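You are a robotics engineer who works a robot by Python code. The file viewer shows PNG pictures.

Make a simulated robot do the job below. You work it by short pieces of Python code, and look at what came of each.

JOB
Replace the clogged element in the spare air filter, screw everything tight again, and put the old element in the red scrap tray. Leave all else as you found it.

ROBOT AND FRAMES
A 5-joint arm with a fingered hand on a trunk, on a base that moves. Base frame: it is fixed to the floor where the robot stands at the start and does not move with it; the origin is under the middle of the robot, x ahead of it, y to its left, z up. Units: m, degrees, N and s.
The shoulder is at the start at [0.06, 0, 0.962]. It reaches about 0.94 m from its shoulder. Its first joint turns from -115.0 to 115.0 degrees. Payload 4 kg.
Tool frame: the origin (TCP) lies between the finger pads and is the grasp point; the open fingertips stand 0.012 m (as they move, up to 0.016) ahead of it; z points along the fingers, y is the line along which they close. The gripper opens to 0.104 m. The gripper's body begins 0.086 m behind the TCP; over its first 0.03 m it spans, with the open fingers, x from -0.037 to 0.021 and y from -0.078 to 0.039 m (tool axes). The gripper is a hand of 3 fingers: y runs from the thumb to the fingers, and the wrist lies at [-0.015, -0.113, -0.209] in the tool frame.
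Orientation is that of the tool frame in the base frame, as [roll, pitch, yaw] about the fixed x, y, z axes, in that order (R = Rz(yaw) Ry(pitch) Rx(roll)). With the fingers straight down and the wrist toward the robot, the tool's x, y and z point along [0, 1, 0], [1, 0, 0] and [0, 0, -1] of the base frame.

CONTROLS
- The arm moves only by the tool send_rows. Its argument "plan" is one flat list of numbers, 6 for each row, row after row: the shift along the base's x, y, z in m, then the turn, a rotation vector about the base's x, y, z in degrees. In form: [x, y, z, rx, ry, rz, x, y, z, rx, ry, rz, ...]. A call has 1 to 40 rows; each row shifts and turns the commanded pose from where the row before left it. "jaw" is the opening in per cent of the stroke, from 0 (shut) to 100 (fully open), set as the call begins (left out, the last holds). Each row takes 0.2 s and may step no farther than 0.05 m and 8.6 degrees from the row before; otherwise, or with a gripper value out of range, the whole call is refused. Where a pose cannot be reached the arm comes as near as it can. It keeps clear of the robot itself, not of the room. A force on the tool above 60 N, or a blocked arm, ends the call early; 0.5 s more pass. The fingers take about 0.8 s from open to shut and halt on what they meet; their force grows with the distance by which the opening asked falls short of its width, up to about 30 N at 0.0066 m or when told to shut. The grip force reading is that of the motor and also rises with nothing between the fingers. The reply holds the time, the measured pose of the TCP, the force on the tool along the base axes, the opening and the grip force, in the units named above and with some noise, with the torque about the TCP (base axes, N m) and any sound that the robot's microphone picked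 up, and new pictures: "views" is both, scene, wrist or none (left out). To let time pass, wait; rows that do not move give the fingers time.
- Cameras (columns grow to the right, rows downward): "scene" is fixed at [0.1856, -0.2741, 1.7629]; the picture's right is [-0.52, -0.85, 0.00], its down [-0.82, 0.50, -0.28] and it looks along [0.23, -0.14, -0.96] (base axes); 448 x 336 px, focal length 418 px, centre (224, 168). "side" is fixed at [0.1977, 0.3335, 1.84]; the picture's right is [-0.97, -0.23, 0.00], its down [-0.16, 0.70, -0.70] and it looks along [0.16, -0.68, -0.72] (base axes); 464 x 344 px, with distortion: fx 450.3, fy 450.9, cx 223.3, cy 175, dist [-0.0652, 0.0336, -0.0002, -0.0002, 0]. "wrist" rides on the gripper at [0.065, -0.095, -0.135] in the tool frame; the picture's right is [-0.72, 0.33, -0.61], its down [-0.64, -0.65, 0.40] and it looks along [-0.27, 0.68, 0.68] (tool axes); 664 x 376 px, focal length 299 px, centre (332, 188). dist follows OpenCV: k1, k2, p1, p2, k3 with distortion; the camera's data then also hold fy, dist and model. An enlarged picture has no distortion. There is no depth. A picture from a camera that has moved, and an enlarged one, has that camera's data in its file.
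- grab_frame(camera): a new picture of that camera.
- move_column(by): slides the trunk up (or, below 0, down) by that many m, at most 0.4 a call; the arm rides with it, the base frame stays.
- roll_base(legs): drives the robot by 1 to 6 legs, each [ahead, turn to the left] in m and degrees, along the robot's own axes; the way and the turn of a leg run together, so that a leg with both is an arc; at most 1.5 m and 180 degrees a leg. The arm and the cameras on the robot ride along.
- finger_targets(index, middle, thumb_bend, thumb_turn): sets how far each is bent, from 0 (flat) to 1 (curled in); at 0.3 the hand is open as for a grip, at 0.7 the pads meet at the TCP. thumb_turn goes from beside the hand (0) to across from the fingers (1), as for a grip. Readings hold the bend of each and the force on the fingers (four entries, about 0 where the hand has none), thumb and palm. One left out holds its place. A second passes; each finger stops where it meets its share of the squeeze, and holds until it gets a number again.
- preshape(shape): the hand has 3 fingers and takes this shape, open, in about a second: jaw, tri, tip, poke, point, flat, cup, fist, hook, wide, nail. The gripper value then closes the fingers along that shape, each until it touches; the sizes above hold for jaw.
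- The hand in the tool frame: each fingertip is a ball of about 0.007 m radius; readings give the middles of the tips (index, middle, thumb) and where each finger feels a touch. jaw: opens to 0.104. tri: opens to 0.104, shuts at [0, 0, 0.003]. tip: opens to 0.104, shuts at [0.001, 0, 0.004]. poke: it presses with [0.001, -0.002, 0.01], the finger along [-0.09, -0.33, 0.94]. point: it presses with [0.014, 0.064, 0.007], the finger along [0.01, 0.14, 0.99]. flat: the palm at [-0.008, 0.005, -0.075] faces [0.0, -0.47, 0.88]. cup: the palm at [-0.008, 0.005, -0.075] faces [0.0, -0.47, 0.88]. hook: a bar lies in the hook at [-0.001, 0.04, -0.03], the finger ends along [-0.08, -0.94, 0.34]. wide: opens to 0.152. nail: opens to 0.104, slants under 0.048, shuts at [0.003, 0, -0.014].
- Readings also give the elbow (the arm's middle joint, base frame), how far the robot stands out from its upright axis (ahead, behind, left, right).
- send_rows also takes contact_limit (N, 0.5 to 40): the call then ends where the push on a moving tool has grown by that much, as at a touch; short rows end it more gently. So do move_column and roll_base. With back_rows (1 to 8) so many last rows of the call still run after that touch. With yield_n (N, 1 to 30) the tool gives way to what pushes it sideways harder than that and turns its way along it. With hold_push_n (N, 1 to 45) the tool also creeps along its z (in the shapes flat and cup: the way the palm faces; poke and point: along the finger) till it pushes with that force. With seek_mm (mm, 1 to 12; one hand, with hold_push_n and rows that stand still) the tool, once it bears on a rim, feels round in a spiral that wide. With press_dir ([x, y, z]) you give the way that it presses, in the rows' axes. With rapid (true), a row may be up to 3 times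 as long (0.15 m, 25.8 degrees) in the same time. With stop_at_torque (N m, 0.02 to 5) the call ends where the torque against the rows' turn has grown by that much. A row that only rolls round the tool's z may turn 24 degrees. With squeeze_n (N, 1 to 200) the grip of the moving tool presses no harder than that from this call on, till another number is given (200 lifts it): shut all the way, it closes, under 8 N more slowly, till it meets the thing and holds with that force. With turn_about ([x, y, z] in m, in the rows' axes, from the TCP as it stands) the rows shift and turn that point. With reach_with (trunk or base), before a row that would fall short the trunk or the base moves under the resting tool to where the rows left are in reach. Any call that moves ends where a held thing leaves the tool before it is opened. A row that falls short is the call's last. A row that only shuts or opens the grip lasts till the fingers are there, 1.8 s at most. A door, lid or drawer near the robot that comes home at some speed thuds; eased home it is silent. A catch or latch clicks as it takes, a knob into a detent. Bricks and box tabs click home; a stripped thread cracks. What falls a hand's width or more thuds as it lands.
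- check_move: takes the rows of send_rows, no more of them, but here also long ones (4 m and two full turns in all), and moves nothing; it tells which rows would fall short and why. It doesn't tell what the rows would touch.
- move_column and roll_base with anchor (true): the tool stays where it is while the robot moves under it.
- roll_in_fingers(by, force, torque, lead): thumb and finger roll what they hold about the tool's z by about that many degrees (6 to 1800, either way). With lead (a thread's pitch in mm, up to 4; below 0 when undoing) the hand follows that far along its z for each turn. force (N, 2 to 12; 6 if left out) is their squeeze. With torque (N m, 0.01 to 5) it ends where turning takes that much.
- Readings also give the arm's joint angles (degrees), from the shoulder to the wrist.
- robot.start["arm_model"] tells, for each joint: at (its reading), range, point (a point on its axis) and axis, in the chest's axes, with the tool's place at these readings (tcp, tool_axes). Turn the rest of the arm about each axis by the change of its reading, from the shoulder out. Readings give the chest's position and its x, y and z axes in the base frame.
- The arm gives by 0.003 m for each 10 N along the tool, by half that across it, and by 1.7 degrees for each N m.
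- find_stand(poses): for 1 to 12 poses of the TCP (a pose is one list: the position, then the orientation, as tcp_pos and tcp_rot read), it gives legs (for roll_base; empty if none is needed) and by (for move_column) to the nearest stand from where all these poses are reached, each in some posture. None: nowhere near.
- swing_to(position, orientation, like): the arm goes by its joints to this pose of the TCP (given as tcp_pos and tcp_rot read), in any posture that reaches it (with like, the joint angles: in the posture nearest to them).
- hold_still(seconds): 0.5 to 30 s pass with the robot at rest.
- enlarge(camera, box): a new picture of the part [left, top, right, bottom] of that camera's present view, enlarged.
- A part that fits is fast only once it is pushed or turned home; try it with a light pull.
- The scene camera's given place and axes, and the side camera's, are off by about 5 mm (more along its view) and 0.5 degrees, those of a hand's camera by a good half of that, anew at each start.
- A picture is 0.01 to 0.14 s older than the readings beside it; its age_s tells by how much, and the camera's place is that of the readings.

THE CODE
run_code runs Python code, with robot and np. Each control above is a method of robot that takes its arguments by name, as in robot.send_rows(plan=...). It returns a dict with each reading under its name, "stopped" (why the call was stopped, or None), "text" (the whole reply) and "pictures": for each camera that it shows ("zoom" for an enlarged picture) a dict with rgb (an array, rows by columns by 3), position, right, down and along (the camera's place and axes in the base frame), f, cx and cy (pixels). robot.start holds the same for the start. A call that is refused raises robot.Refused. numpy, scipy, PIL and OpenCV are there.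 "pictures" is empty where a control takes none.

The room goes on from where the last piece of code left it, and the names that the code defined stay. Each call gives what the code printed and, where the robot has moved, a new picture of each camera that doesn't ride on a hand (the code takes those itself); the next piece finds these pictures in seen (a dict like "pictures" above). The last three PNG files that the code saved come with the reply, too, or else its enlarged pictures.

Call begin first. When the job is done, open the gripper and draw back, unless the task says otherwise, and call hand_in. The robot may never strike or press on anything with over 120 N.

Request:
begin()

```text
The code runs in /workdir/runs/start0.
clock: 0.0
tcp_pos: [-0.0357, -0.4954, 1.0186]
tcp_rot: [179.9, -0.3, -13.0]
wrist_force: [-0.3, 0.0, -0.3]
wrist_torque: [-0.01, 0.01, 0.03]
finger_gap: 0.1038
grip_force: 0.1
shape: jaw
bend: [0.3, 0.3, 0.3, 0.97]
finger forces: [0.1, 0.0, 0.1, 0.1, 0.1, 0.0]
fingertips: [[0.006, 0.0581, 0.0032], [-0.0114, 0.0587, 0.0039], [-0.0001, -0.0584, 0.0023]]
joint angles: [102.6, 0.7, 0.0, 107.0, 0.0, 35.3, 0.4]
elbow: [0.0499, -0.0397, 1.2997]
trunk travel left (down, up): [-0.475, 0.515]
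robot x, y, heading: [-0.0009, 0.0011, 0.0]
stands out: [0.286, 0.286, 0.326, 0.569]
chest position: [0.0008, -0.0003, 0.9613]
chest axes: [[1.0, 0.0, 0.0], [0.0, 1.0, 0.0], [0.0, 0.0, 1.0]]
at 0 s; pictures: scene, side
```

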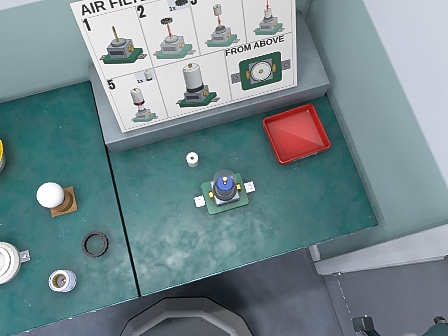

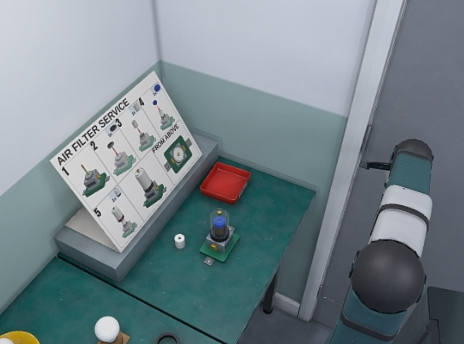

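```python
from PIL import Image
import json
print(robot.start.keys())
print(robot.start['arm_model'])
def sv(p,name):
    Image.fromarray(np.asarray(p['rgb']).astype(np.uint8)).save(name)
def zoom(cam,box,name):
    r=robot.enlarge(camera=cam,box=box)
    p=r['pictures']['zoom']; sv(p,name); print(name,p['rgb'].shape,{k:v for k,v in p.items() if k!='rgb'})
    return p
z1=zoom('scene',[70,0,310,140],'z1.png')
z2=zoom('scene',[175,140,275,220],'z2.png')
z3=zoom('side',[160,190,260,275],'z3.png')
```

```text
dict_keys(['stopped', 'text', 'clock', 'tcp_pos', 'tcp_rot', 'wrist_force', 'wrist_torque', 'finger_gap', 'grip_force', 'shape', 'bend', 'finger forces', 'fingertips', 'joint angles', 'elbow', 'trunk travel left (down, up)', 'robot x, y, heading', 'stands out', 'chest position', 'chest axes', 'pictures', 'arm_model'])
{'at': [102.63, 0.67, 0.0, 107.04, 0.0, 35.29, 0.41], 'range': [[-112.0, 112.0], [-18.0, 155.0], [0.0, 0.0], [2.0, 147.0], [0.0, 0.0], [-115.0, 115.0], [-172.0, 172.0]], 'point': [[0.06, 0.0, -0.0999], [0.06, 0.0, 0.0001], [0.0598, -0.0012, 0.1019], [0.051, -0.0403, 0.339], [0.0249, -0.1569, 0.34], [-0.0254, -0.3811, 0.2667], [-0.0346, -0.4222, 0.2108]], 'axis': [[0.0, 0.0, -1.0], [0.9758, -0.2186, 0.0], [0.0, 0.0, 0.0], [0.9758, -0.2186, 0.0], [0.0, 0.0, 0.0], [0.9758, -0.2186, 0.0], [-0.1316, -0.5873, -0.7986]], 'slides': [False, False, False, False, False, False, False], 'tcp': [-0.0352, -0.4952, 0.0575], 'tool_axes': [[0.9745, -0.2243, 0.0043], [-0.2243, -0.9745, 0.0], [0.0042, -0.001, -1.0]]}
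z1.png (336, 448, 3) {'position': array([ 0.1856, -0.2741,  1.7629]), 'right': array([-0.5234, -0.8521,  0.    ]), 'down': array([-0.8191,  0.5032, -0.2754]), 'along': array([ 0.2346, -0.1441, -0.9613]), 'f': 781.2, 'cx': 287.5, 'cy': 313.6, 'age_s': 0.127}
z2.png (336, 448, 3) {'position': array([ 0.1856, -0.2741,  1.7629]), 'right': array([-0.5234, -0.8521,  0.    ]), 'down': array([-0.8191,  0.5032, -0.2754]), 'along': array([ 0.2346, -0.1441, -0.9613]), 'f': 1757.6, 'cx': 219.8, 'cy': 117.6, 'age_s': 0.127}
z3.png (348, 464, 3) {'position': array([0.1977, 0.3335, 1.84  ]), 'right': array([-0.9741, -0.226 ,  0.    ]), 'down': array([-0.1623,  0.6998, -0.6957]), 'along': array([ 0.1572, -0.6777, -0.7183]), 'f': 1835.5, 'cx': 286.4, 'cy': -61.1, 'age_s': 0.105}
at 0 s; pictures: z1.png, z2.png, z3.png
```

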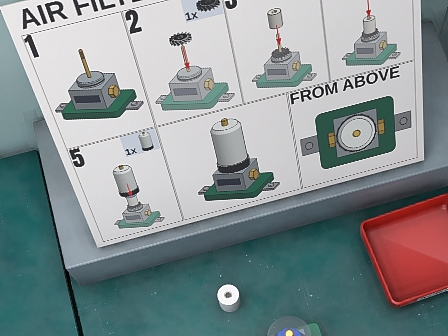

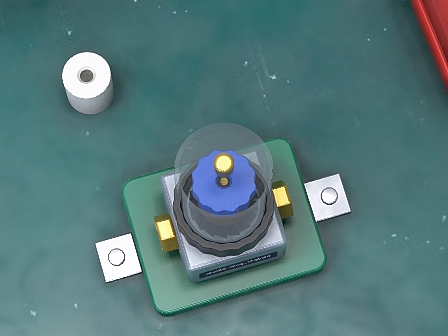

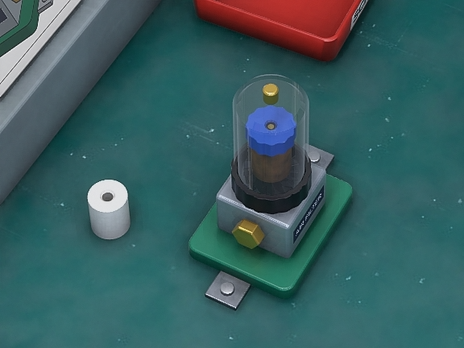

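```python
z1=zoom('side',[45,65,205,255],'z1.png')
z2=zoom('scene',[130,0,300,90],'z2.png')
z3=zoom('scene',[95,50,235,135],'z3.png')
```

```text
z1.png (348, 464, 3) {'position': array([0.1977, 0.3335, 1.84  ]), 'right': array([-0.9741, -0.226 ,  0.    ]), 'down': array([-0.1623,  0.6998, -0.6957]), 'along': array([ 0.1572, -0.6777, -0.7183]), 'f': 816.0, 'cx': 412.1, 'cy': 201.5, 'age_s': 0.105}
z2.png (336, 448, 3) {'position': array([ 0.1856, -0.2741,  1.7629]), 'right': array([-0.5234, -0.8521,  0.    ]), 'down': array([-0.8191,  0.5032, -0.2754]), 'along': array([ 0.2346, -0.1441, -0.9613]), 'f': 1102.8, 'cx': 247.7, 'cy': 442.7, 'age_s': 0.127}
z3.png (336, 448, 3) {'position': array([ 0.1856, -0.2741,  1.7629]), 'right': array([-0.5234, -0.8521,  0.    ]), 'down': array([-0.8191,  0.5032, -0.2754]), 'along': array([ 0.2346, -0.1441, -0.9613]), 'f': 1339.1, 'cx': 412.8, 'cy': 409.6, 'age_s': 0.127}
at 0 s; pictures: z1.png, z2.png, z3.png
```

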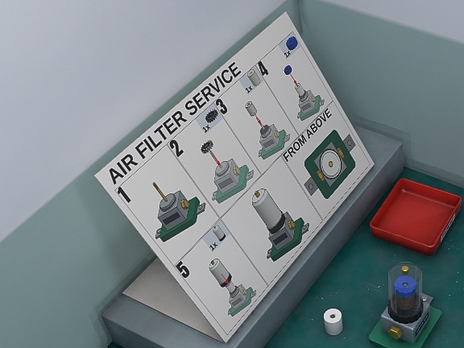

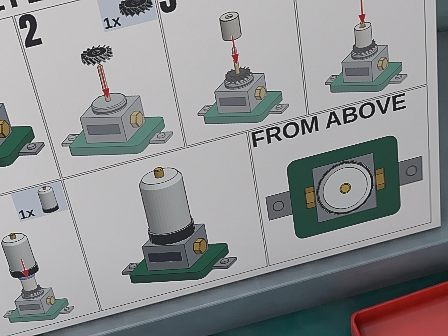

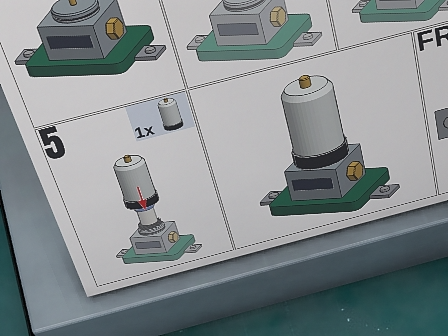

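```python
z1=zoom('scene',[0,130,140,310],'z1.png')
z2=zoom('scene',[187,158,262,214],'z2.png')
z3=zoom('side',[180,202,258,266],'z3.png')
```

```text
z1.png (336, 448, 3) {'position': array([ 0.1856, -0.2741,  1.7629]), 'right': array([-0.5234, -0.8521,  0.    ]), 'down': array([-0.8191,  0.5032, -0.2754]), 'along': array([ 0.2346, -0.1441, -0.9613]), 'f': 781.2, 'cx': 418.1, 'cy': 70.9, 'age_s': 0.127}
z2.png (336, 448, 3) {'position': array([ 0.1856, -0.2741,  1.7629]), 'right': array([-0.5234, -0.8521,  0.    ]), 'down': array([-0.8191,  0.5032, -0.2754]), 'along': array([ 0.2346, -0.1441, -0.9613]), 'f': 2499.7, 'cx': 221.0, 'cy': 60.5, 'age_s': 0.127}
z3.png (348, 464, 3) {'position': array([0.1977, 0.3335, 1.84  ]), 'right': array([-0.9741, -0.226 ,  0.    ]), 'down': array([-0.1623,  0.6998, -0.6957]), 'along': array([ 0.1572, -0.6777, -0.7183]), 'f': 2441.5, 'cx': 255.3, 'cy': -146.4, 'age_s': 0.105}
at 0 s; pictures: z1.png, z2.png, z3.png
```

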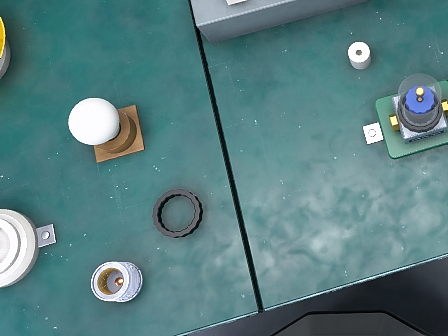

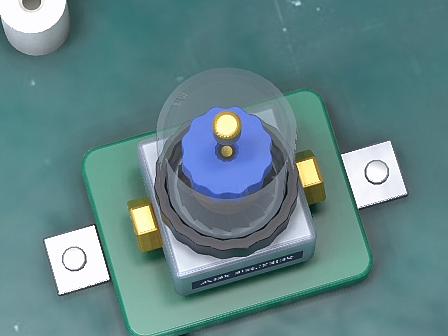

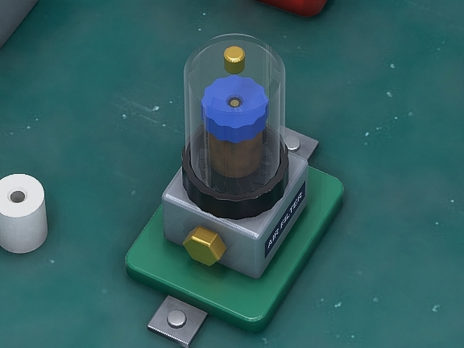

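```python
def ray(p,u,v):
    d=np.array(p['along'])+np.array(p['right'])*(u-p['cx'])/p['f']+np.array(p['down'])*(v-p['cy'])/p['f']
    return np.array(p['position']),d/np.linalg.norm(d)
def tri(*obs):
    A=np.zeros((3,3));b=np.zeros(3);rs=[ray(*o) for o in obs]
    for o,d in rs:
        M=np.eye(3)-np.outer(d,d);A+=M;b+=M@o
    x=np.linalg.solve(A,b)
    return x.round(4),[round(float(np.linalg.norm(np.cross(x-o,d))),4) for o,d in rs]
def onz(p,u,v,z):
    o,d=ray(p,u,v);return (o+d*(z-o[2])/d[2]).round(4)
def proj(p,x):
    x=np.array(x)-np.array(p['position']);zz=x@np.array(p['along'])
    return np.array([p['cx']+p['f']*(x@np.array(p['right']))/zz,p['cy']+p['f']*(x@np.array(p['down']))/zz])
for n,a,b in [('drain',(227,125),(234,53)),('stud',(227,151),(234.5,103)),('boltL',(74,258),(176,318)),('boltR',(376,171),(293,146)),('elem',(32,1),(18,196))]:
    print(n,tri((z2,*a),(z3,*b)))
S0=robot.start['pictures']['scene']
for n,uv in [('tray',(297,133)),('trayc',(262,117)),('trayc',(312,101)),('trayc',(331,148)),('trayc',(281,165)),('edge',(140,296)),('edge',(378,224)),('back',(110,152)),('back',(328,95))]:
    print(n,onz(S0,*uv,0.75))
```

```text
drain (array([ 0.3715, -0.3883,  0.9345]), [0.0042, 0.0042])
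stud (array([ 0.3717, -0.3886,  0.8958]), [0.0041, 0.0041])
boltL (array([ 0.3881, -0.3278,  0.7918]), [0.0042, 0.0042])
boltR (array([ 0.3551, -0.4491,  0.7892]), [0.0035, 0.0035])
elem (array([ 0.4811, -0.3653,  0.8161]), [0.004, 0.004])
tray [ 0.4143 -0.6355  0.75  ]
trayc [ 0.4988 -0.5829  0.75  ]
trayc [ 0.468  -0.7201  0.75  ]
trayc [ 0.3351 -0.6865  0.75  ]
trayc [ 0.3642 -0.5526  0.75  ]
edge [ 0.2719 -0.0989  0.75  ]
edge [ 0.117  -0.6702  0.75  ]
back [ 0.6208 -0.2008  0.75  ]
back [ 0.46   -0.7661  0.75  ]
at 0 s; pictures: none, as the robot has not moved
```

```python
import datetime
from scipy.spatial.transform import Rotation as Rot
last=dict(robot.start)
def upd(r):
    global last
    if 'tcp_pos' in r: last=r
    return r
def Rof(r): return Rot.from_euler('xyz',r['tcp_rot'],degrees=True)
def downR(p):
    c=np.array(last['chest position'])[:2]+0.06*np.array(last['chest axes'][0])[:2]
    rel=np.array(p[:2])-c
    a=np.arctan2(rel[1],rel[0])-np.arcsin(0.0154/np.linalg.norm(rel))
    return Rot.from_euler('xyz',[180,0,np.degrees(a)+90],degrees=True)
def brief(r):
    print('t',r.get('clock'),'stop',r.get('stopped'),'pos',r.get('tcp_pos'),'rot',r.get('tcp_rot'),'F',r.get('wrist_force'),'T',r.get('wrist_torque'),'gap',r.get('finger_gap'),'gf',r.get('grip_force'),'ff',r.get('finger forces'))
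def plan_to(p,step=0.03,R1=None):
    p0=np.array(last['tcp_pos']);R0=Rof(last);p=np.array(p,float)
    Rt=R1 if R1 is not None else downR(p)
    n=int(max(1,np.ceil(np.linalg.norm(p-p0)/step),np.ceil(np.degrees((Rt*R0.inv()).magnitude())/5)))
    rows=[];Rp=R0
    for i in range(1,n+1):
        q=p0+(p-p0)*i/n
        if R1 is None:
            e=(R0*downR(p0).inv()).as_rotvec()
            Rq=Rot.from_rotvec(e*(1-i/n))*downR(q)
        else:
            Rq=Rot.from_rotvec((Rt*R0.inv()).as_rotvec()*i/n)*R0
        rows+=list((p-p0)/n)+list((Rq*Rp.inv()).as_rotvec(degrees=True));Rp=Rq
    return [float(x) for x in rows]
def go(p,step=0.03,R1=None,quiet=False,**k):
    r=upd(robot.send_rows(plan=plan_to(p,step,R1),**k))
    if not quiet: brief(r)
    return r
def wrist(name=None):
    r=robot.grab_frame(camera='wrist');p=r['pictures']['wrist']
    if name: sv(p,name)
    return p
go([-0.0357,-0.4954,1.08])
print(robot.check_move(plan=plan_to([0.372,-0.388,1.08]))['text'])
go([0.372,-0.388,1.08])
go([0.372,-0.388,1.02])
w1=wrist('w1.png');print({k:v for k,v in w1.items() if k!='rgb'});print(last['text'])
```

```text
t 1.1 stop None pos [-0.0352, -0.4971, 1.0814] rot [179.9, -0.3, -13.0] F [0.1, -0.4, -0.3] T [0.01, -0.03, 0.01] gap 0.1038 gf 0.0 ff [0.1, 0.0, 0.1, 0.1, 0.0, 0.0]
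every row is in reach
fingertips at the last pose, as now bent (base frame): [[0.411, -0.428, 1.076], [0.398, -0.439, 1.075], [0.336, -0.339, 1.078]]
t 4.6 stop None pos [0.3698, -0.3851, 1.0796] rot [-179.7, 0.2, 37.3] F [0.2, -0.1, 0.1] T [0.03, -0.01, 0.01] gap 0.1038 gf 0.1 ff [0.0, 0.1, 0.1, 0.1, 0.1, 0.0]
t 5.5 stop None pos [0.3732, -0.3899, 1.0192] rot [179.7, 0.1, 37.0] F [0.0, -0.2, 0.3] T [0.03, -0.04, 0.0] gap 0.1038 gf 0.1 ff [0.0, 0.1, 0.0, 0.1, 0.0, 0.0]
{'position': array([ 0.3675, -0.2744,  1.1528]), 'right': array([-0.3803, -0.6905,  0.6152]), 'down': array([-0.9032,  0.1344, -0.4075]), 'along': array([ 0.1988, -0.7107, -0.6749]), 'f': 298.8, 'cx': 332.0, 'cy': 188.0, 'age_s': 0.112}
clock: 5.5
tcp_pos: [0.3732, -0.3899, 1.0192]
tcp_rot: [179.7, 0.1, 37.0]
wrist_force: [0.0, -0.2, 0.3]
wrist_torque: [0.03, -0.04, 0.0]
finger_gap: 0.1038
grip_force: 0.1
shape: jaw
bend: [0.3, 0.3, 0.3, 0.97]
finger forces: [0.0, 0.1, 0.0, 0.1, 0.0, 0.0]
fingertips: [[0.006, 0.0581, 0.0032], [-0.0114, 0.0587, 0.0039], [-0.0001, -0.0584, 0.0023]]
joint angles: [53.0, -0.1, 0.0, 108.0, 0.0, 34.9, 0.0]
elbow: [0.0807, -0.0298, 1.3016]
joints allow a turn about the tool's z of: [0.0, 0.0]
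trunk travel left (down, up): [-0.475, 0.515]
robot x, y, heading: [-0.0009, 0.0011, 0.0]
stands out: [0.424, 0.286, 0.326, 0.462]
chest position: [0.0008, -0.0003, 0.9614]
chest axes: [[1.0, 0.0, 0.0001], [0.0, 1.0, -0.0001], [-0.0001, 0.0001, 1.0]]
at 6 s; pictures: scene, side, w1.png
```

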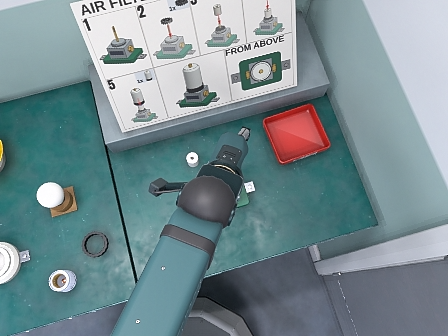

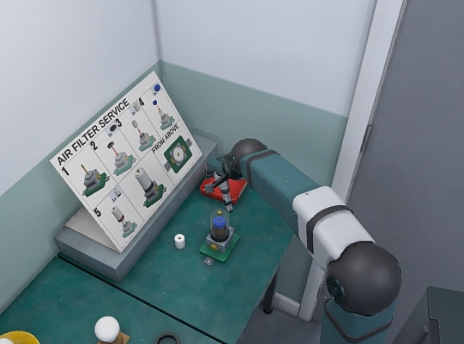

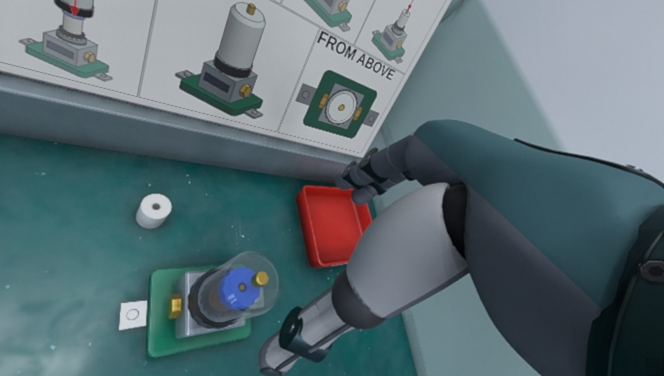

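```python
r=upd(robot.hold_still(seconds=0.5));brief(r)
a1=zoom('wrist',[110,235,330,365],'z1.png')
a2=zoom('wrist',[100,180,220,248],'z2.png')
a3=zoom('wrist',[180,240,300,340],'z3.png')
```

```text
t 6.0 stop None pos [0.3733, -0.3899, 1.0194] rot [179.8, 0.1, 37.0] F [0.5, 0.1, 0.2] T [-0.01, 0.01, 0.0] gap 0.1038 gf 0.1 ff [0.0, 0.0, 0.0, 0.0, 0.0, 0.0]
z1.png (376, 664, 3) {'position': array([ 0.3677, -0.2745,  1.1532]), 'right': array([-0.3798, -0.6912,  0.6147]), 'down': array([-0.9035,  0.1349, -0.4066]), 'along': array([ 0.1982, -0.71  , -0.6758]), 'f': 864.2, 'cx': 655.9, 'cy': -135.9, 'age_s': 0.12}
z2.png (376, 664, 3) {'position': array([ 0.3677, -0.2745,  1.1532]), 'right': array([-0.3798, -0.6912,  0.6147]), 'down': array([-0.9035,  0.1349, -0.4066]), 'along': array([ 0.1982, -0.71  , -0.6758]), 'f': 1652.1, 'cx': 1283.1, 'cy': 44.2, 'age_s': 0.12}
z3.png (376, 664, 3) {'position': array([ 0.3677, -0.2745,  1.1532]), 'right': array([-0.3798, -0.6912,  0.6147]), 'down': array([-0.9035,  0.1349, -0.4066]), 'along': array([ 0.1982, -0.71  , -0.6758]), 'f': 1123.4, 'cx': 677.9, 'cy': -195.5, 'age_s': 0.12}
at 6 s; pictures: scene, side, z1.png, z2.png, z3.png
```

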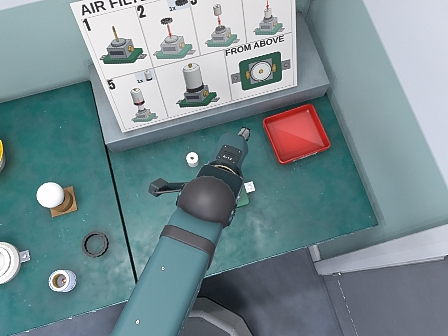

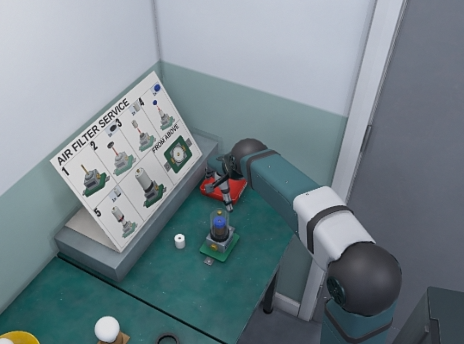

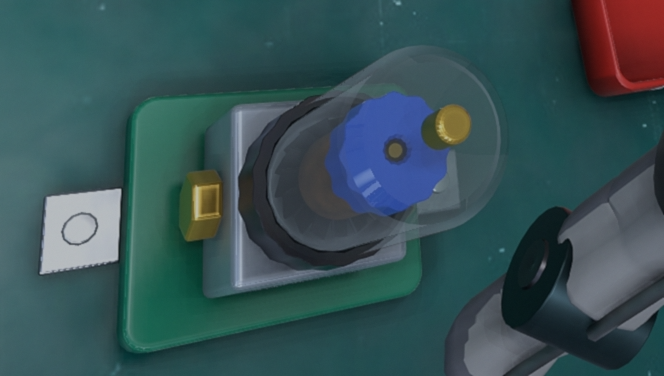

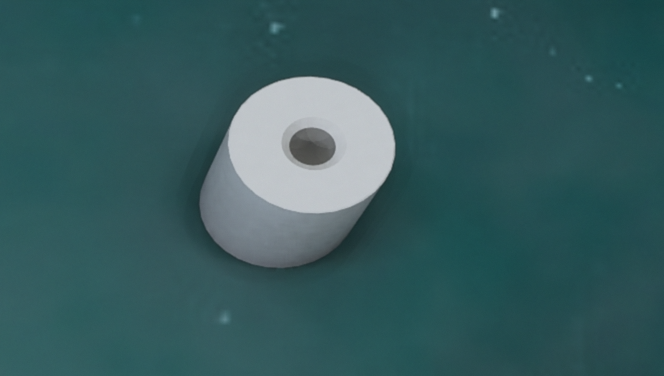

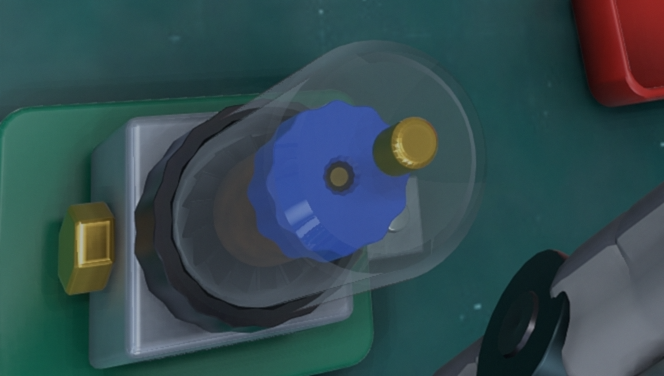

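```python
cmd={'p':np.array([0.3737,-0.3892,1.019]),'R':Rof(last)}
def sync():
    cmd['p']=np.array(last['tcp_pos'],float);cmd['R']=Rof(last)
def plan_to(p,step=0.03,R1=None):
    p0=cmd['p'];R0=cmd['R'];p=np.array(p,float)
    Rt=R1 if R1 is not None else downR(p)
    n=int(max(1,np.ceil(np.linalg.norm(p-p0)/step-1e-6),np.ceil(np.degrees((Rt*R0.inv()).magnitude())/5)))
    rows=[];Rp=R0
    for i in range(1,n+1):
        q=p0+(p-p0)*i/n
        if R1 is None:
            e=(R0*downR(p0).inv()).as_rotvec()
            Rq=Rot.from_rotvec(e*(1-i/n))*downR(q)
        else:
            Rq=Rot.from_rotvec((Rt*R0.inv()).as_rotvec()*i/n)*R0
        rows+=list((p-p0)/n)+list((Rq*Rp.inv()).as_rotvec(degrees=True));Rp=Rq
    return [float(x) for x in rows],Rt
def go(p,step=0.03,R1=None,quiet=False,settle=0,**k):
    plan,Rt=plan_to(p,step,R1)
    r=upd(robot.send_rows(plan=plan+[0.0]*6*settle,**k))
    if r['stopped']: sync()
    else: cmd['p']=np.array(p,float);cmd['R']=Rt
    if not quiet: brief(r)
    return r
def wz(X,half,name=None):
    # wrist zoom round the world point X
    w=wrist();u,v=proj(w,X);h=half*376/664
    u=min(max(u,half),664-half);v=min(max(v,h),376-h)
    p=robot.enlarge(camera='wrist',box=[float(u-half),float(v-h),float(u+half),float(v+h)])['pictures']['zoom']
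    if name: sv(p,name)
    return p
V=[];E=[]
for i,p in enumerate([[0.30,-0.43,1.0],[0.40,-0.50,1.02],[0.33,-0.33,0.985]]):
    go(p,settle=3)
    V.append(wz([0.372,-0.388,0.885],110,f'v{i}.png'))
    E.append(wz([0.481,-0.365,0.81],60))
```

```text
t 7.3 stop None pos [0.2987, -0.4303, 1.0004] rot [-179.9, -0.2, 26.9] F [0.2, 0.4, -0.3] T [0.01, -0.02, -0.02] gap 0.1037 gf 0.0 ff [0.0, 0.0, 0.1, 0.0, 0.0, 0.0]
t 9.0 stop None pos [0.3996, -0.5001, 1.0217] rot [-179.7, 0.0, 32.5] F [-0.2, -0.4, -0.3] T [0.0, -0.02, 0.01] gap 0.1037 gf 0.0 ff [0.0, 0.0, 0.0, 0.0, 0.0, 0.0]
t 11.1 stop None pos [0.3286, -0.3315, 0.9852] rot [-179.8, 0.0, 37.1] F [-0.4, -1.1, 0.2] T [0.0, -0.01, 0.0] gap 0.1037 gf 0.1 ff [0.0, 0.0, 0.0, 0.1, 0.0, 0.1]
at 11 s; pictures: scene, side, v0.png, v1.png, v2.png
```

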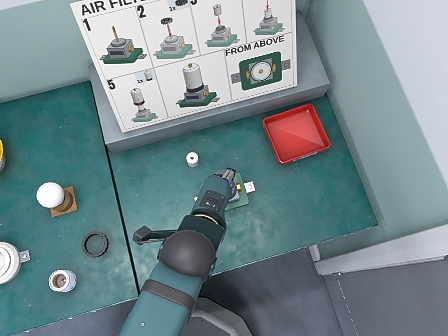

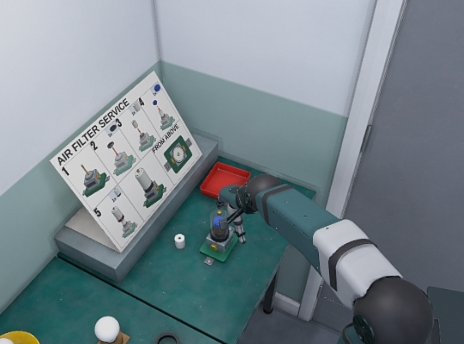

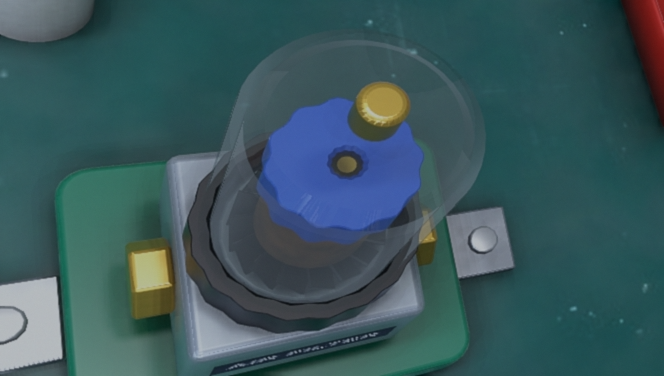

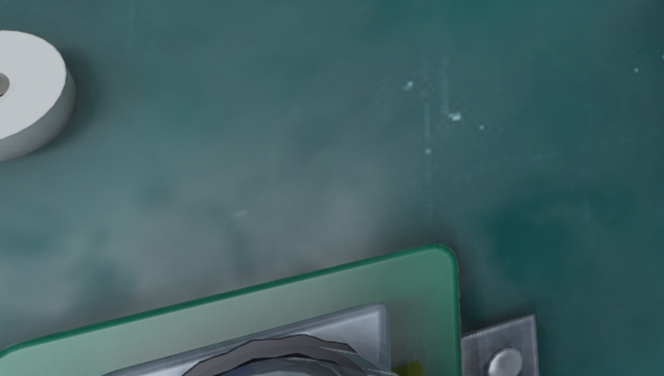

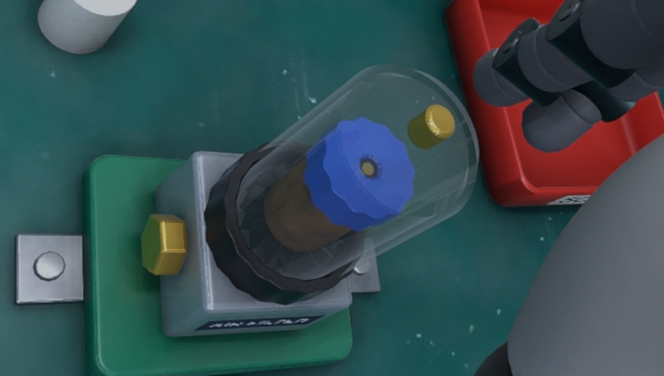

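```python
print('drain',tri((a3,414,142),(V[0],383,103),(V[2],440,121)))
print('stud',tri((a3,339,176.5),(V[0],346.5,164),(V[2],368.5,168.5)))
print('boltL',tri((a1,80,228),(V[2],49,265)))
print('boltR',tri((V[0],483,239),(V[1],505,362)))
for i in range(3): sv(E[i],f'e{i}.png')
```

```text
drain (array([ 0.371 , -0.3866,  0.9442]), [0.0004, 0.0003, 0.0004])
stud (array([ 0.3708, -0.3868,  0.9075]), [0.0004, 0.0003, 0.0004])
boltL (array([ 0.3877, -0.3287,  0.7993]), [0.0001, 0.0001])
boltR (array([ 0.3552, -0.4493,  0.7982]), [0.0001, 0.0001])
at 11 s; pictures: e0.png, e1.png, e2.png
```

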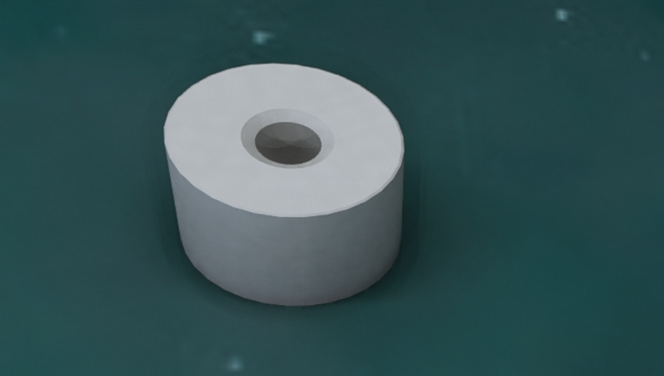

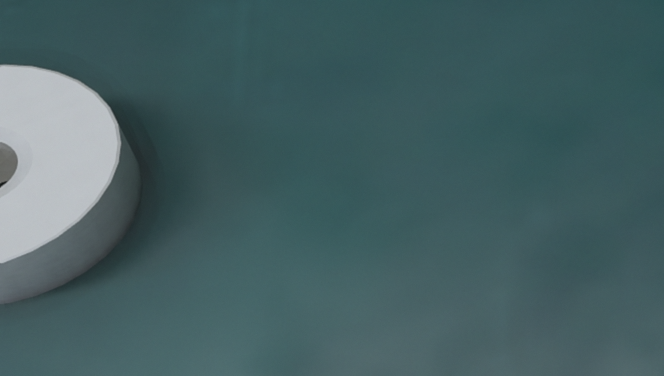

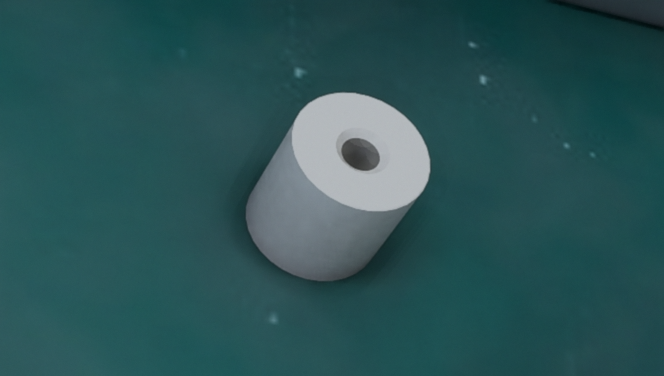

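```python
print('elem top',tri((a2,313,143),(E[0],287,138),(E[2],362,151)))
print('speck1',tri((a2,276,28),(E[0],262,38),(E[2],299,73)))
print('speck2',tri((a2,224,318),(E[0],235,365),(E[2],273,318)))
print('speck3',tri((a2,495,13),(E[0],562,15),(E[2],483,79)))
from PIL import ImageDraw
def circ(p,c,r,n=60):
    return [tuple(proj(p,[c[0]+r*np.cos(t),c[1]+r*np.sin(t),c[2]])) for t in np.linspace(0,2*np.pi,n)]
def overlay(p,cs,name,scale=1,gain=1.0):
    im=Image.fromarray(np.clip(np.asarray(p['rgb']).astype(float)*gain,0,255).astype(np.uint8));im=im.resize((im.width*scale,im.height*scale),Image.BICUBIC);d=ImageDraw.Draw(im)
    for c,r,col in cs:
        d.line([(u*scale,v*scale) for u,v in circ(p,c,r)],fill=col,width=1)
    im.save(name)
ec=tri((a2,313,143),(E[0],287,138),(E[2],362,151))[0]
overlay(E[2],[(ec,0.013,'red'),(ec-[0,0,0.028],0.013,'red'),(ec,0.005,'yellow')],'o1.png',2)
x,y=0.3709,-0.3867
overlay(V[2],[([x,y,0.932],0.024,'red'),([x,y,0.9075],0.017,'yellow'),([x,y,0.865],0.028,'lime'),([x,y,0.853],0.028,'cyan')],'o2.png',2,1.5)
overlay(a3,[([x,y,0.932],0.024,'red'),([x,y,0.9075],0.017,'yellow'),([x,y,0.865],0.028,'lime'),([x,y,0.853],0.028,'cyan')],'o3.png',2,1.5)
```

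```text
elem top (array([ 0.4796, -0.3645,  0.829 ]), [0.0005, 0.0004, 0.0004])
speck1 (array([ 0.5168, -0.3727,  0.7967]), [0.0006, 0.0005, 0.0003])
speck2 (array([ 0.4589, -0.3506,  0.7971]), [0.0005, 0.0004, 0.0002])
speck3 (array([ 0.5143, -0.4156,  0.7972]), [0.0006, 0.0005, 0.0002])
at 11 s; pictures: o1.png, o2.png, o3.png
```

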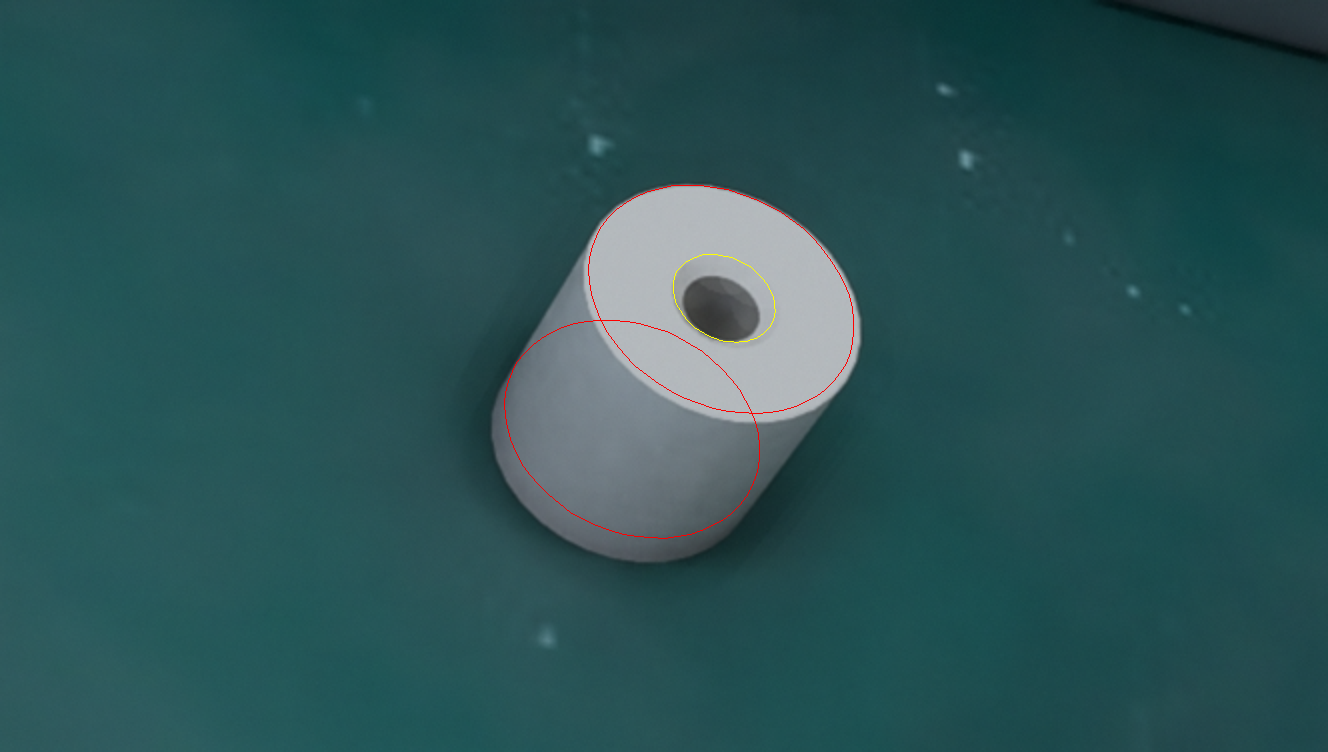

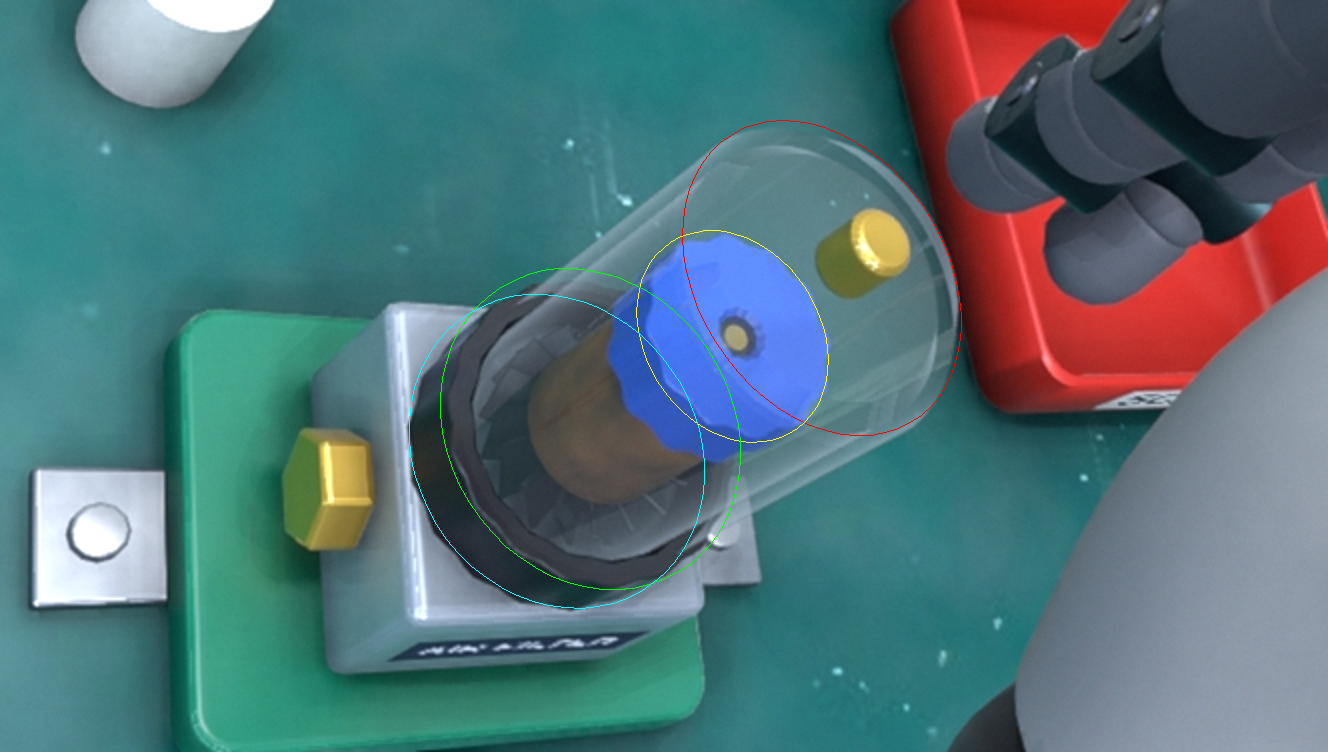

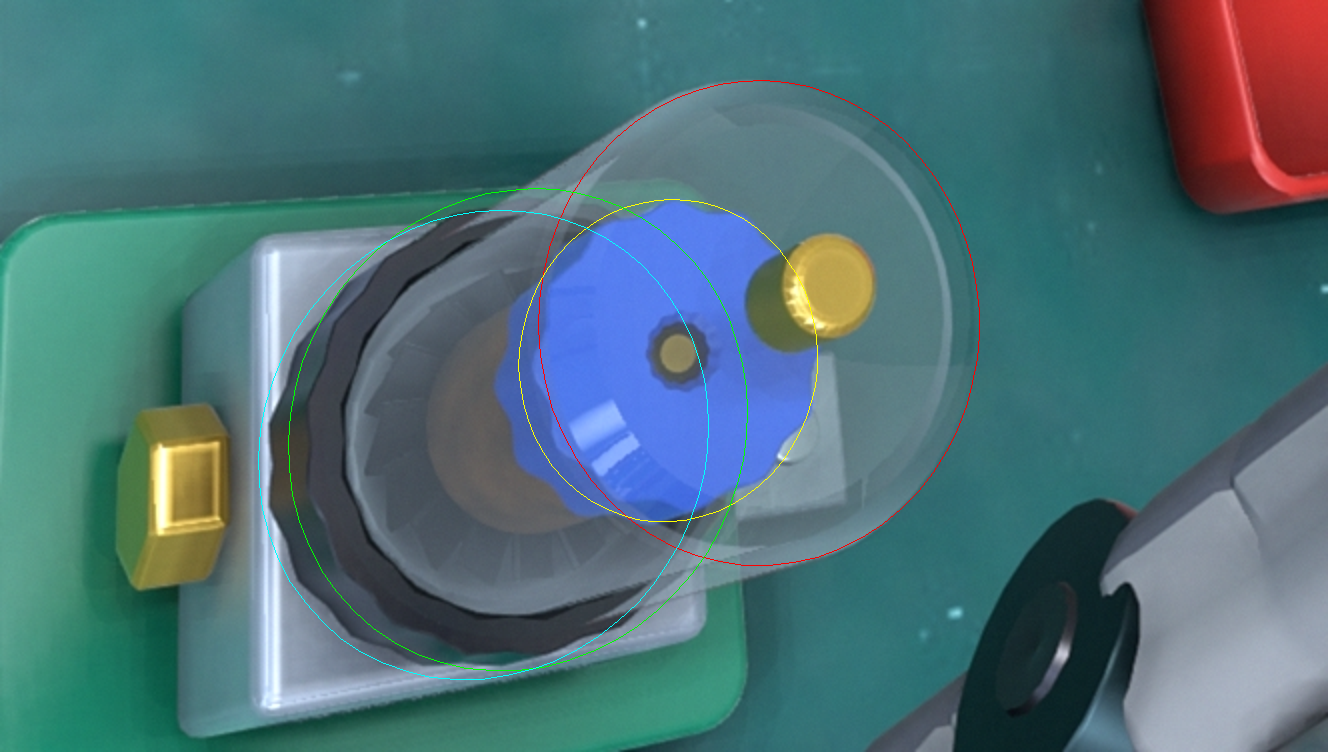

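```python
go([0.40,-0.24,0.985],settle=1)
r=upd(robot.preshape(shape='tip'));print(r['text'])
def tipsW(r=None):
    r=r or last
    return np.array(r['tcp_pos'])+Rof(r).apply(np.array(r['fingertips']))
def tipov(p,name,scale=2,gain=1.6):
    im=Image.fromarray(np.clip(np.asarray(p['rgb']).astype(float)*gain,0,255).astype(np.uint8));im=im.resize((im.width*scale,im.height*scale),Image.BICUBIC);d=ImageDraw.Draw(im)
    for t,col in zip(tipsW(),['red','lime','yellow']):
        u,v=proj(p,t)*scale;rr=0.007*p['f']/((t-p['position'])@p['along'])*scale
        d.ellipse([u-rr,v-rr,u+rr,v+rr],outline=col);d.ellipse([u-1,v-1,u+1,v+1],outline=col)
    im.save(name)
def jaw(j,n=1,**k):
    r=upd(robot.send_rows(plan=[0.0]*6*n,jaw=j,**k));brief(r);return r
for i,j in enumerate([55,30,0]):
    r=jaw(j,3);print(r['fingertips'],r['bend'])
    tipov(wz(last['tcp_pos'],140),f't{i}.png')
```

```text
t 12.6 stop None pos [0.4005, -0.2438, 0.9869] rot [-179.8, 0.2, 52.5] F [-0.8, 0.5, -1.2] T [-0.02, 0.02, 0.0] gap 0.1037 gf 0.0 ff [0.0, 0.0, 0.0, 0.0, 0.0, 0.0]
clock: 13.5
tcp_pos: [0.4006, -0.2436, 0.9868]
tcp_rot: [-179.8, 0.1, 52.5]
wrist_force: [-0.5, -0.6, 0.0]
wrist_torque: [0.0, 0.01, 0.04]
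finger_gap: 0.0976
grip_force: 0.1
shape: tip
bend: [0.31, 0.9, 0.3, 0.97]
finger forces: [0.1, 0.0, 0.1, 0.0, 0.1, 0.0]
fingertips: [[0.0003, 0.0584, 0.0015], [-0.0089, -0.0031, -0.043], [-0.0001, -0.0584, 0.0023]]
joint angles: [37.6, -12.5, 0.0, 125.5, 0.0, 30.1, -0.2]
elbow: [0.0326, 0.0243, 1.3027]
trunk travel left (down, up): [-0.475, 0.515]
robot x, y, heading: [-0.0009, 0.0011, 0.0]
stands out: [0.457, 0.286, 0.326, 0.326]
chest position: [0.0008, -0.0003, 0.9613]
chest axes: [[1.0, 0.0, 0.0], [0.0, 1.0, 0.0], [0.0, 0.0, 1.0]]
t 15.1 stop None pos [0.4006, -0.2436, 0.9868] rot [-179.8, 0.1, 52.5] F [0.6, -0.1, 0.1] T [-0.01, 0.01, -0.06] gap 0.0577 gf 0.1 ff [0.0, 0.0, 0.0, 0.1, 0.0, 0.1]
[[-0.0002, 0.0353, 0.0039], [-0.0088, -0.0038, -0.0471], [0.0002, -0.0359, 0.0035]] [0.48, 0.93, 0.47, 1.0]
t 16.4 stop None pos [0.4006, -0.2436, 0.9868] rot [-179.8, 0.1, 52.5] F [-0.4, -1.4, 0.8] T [-0.03, 0.0, 0.0] gap 0.0305 gf 0.1 ff [0.1, 0.0, 0.1, 0.1, 0.0, 0.0]
[[0.0011, 0.0223, 0.0038], [-0.0088, -0.0038, -0.0471], [0.0002, -0.023, 0.0032]] [0.58, 0.93, 0.58, 1.0]
t 18.9 stop None pos [0.4006, -0.2436, 0.9868] rot [-179.8, 0.1, 52.5] F [0.2, 0.1, -0.1] T [0.0, 0.01, 0.0] gap 0.0 gf 29.8 ff [0.0, 0.1, 0.0, 0.0, 0.0, 0.0]
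[[0.0033, 0.0002, 0.0026], [-0.0091, -0.0037, -0.052], [-0.0048, -0.0026, 0.0015]] [0.71, 0.96, 0.71, 1.0]
at 19 s; pictures: scene, side, t0.png, t1.png, t2.png
```

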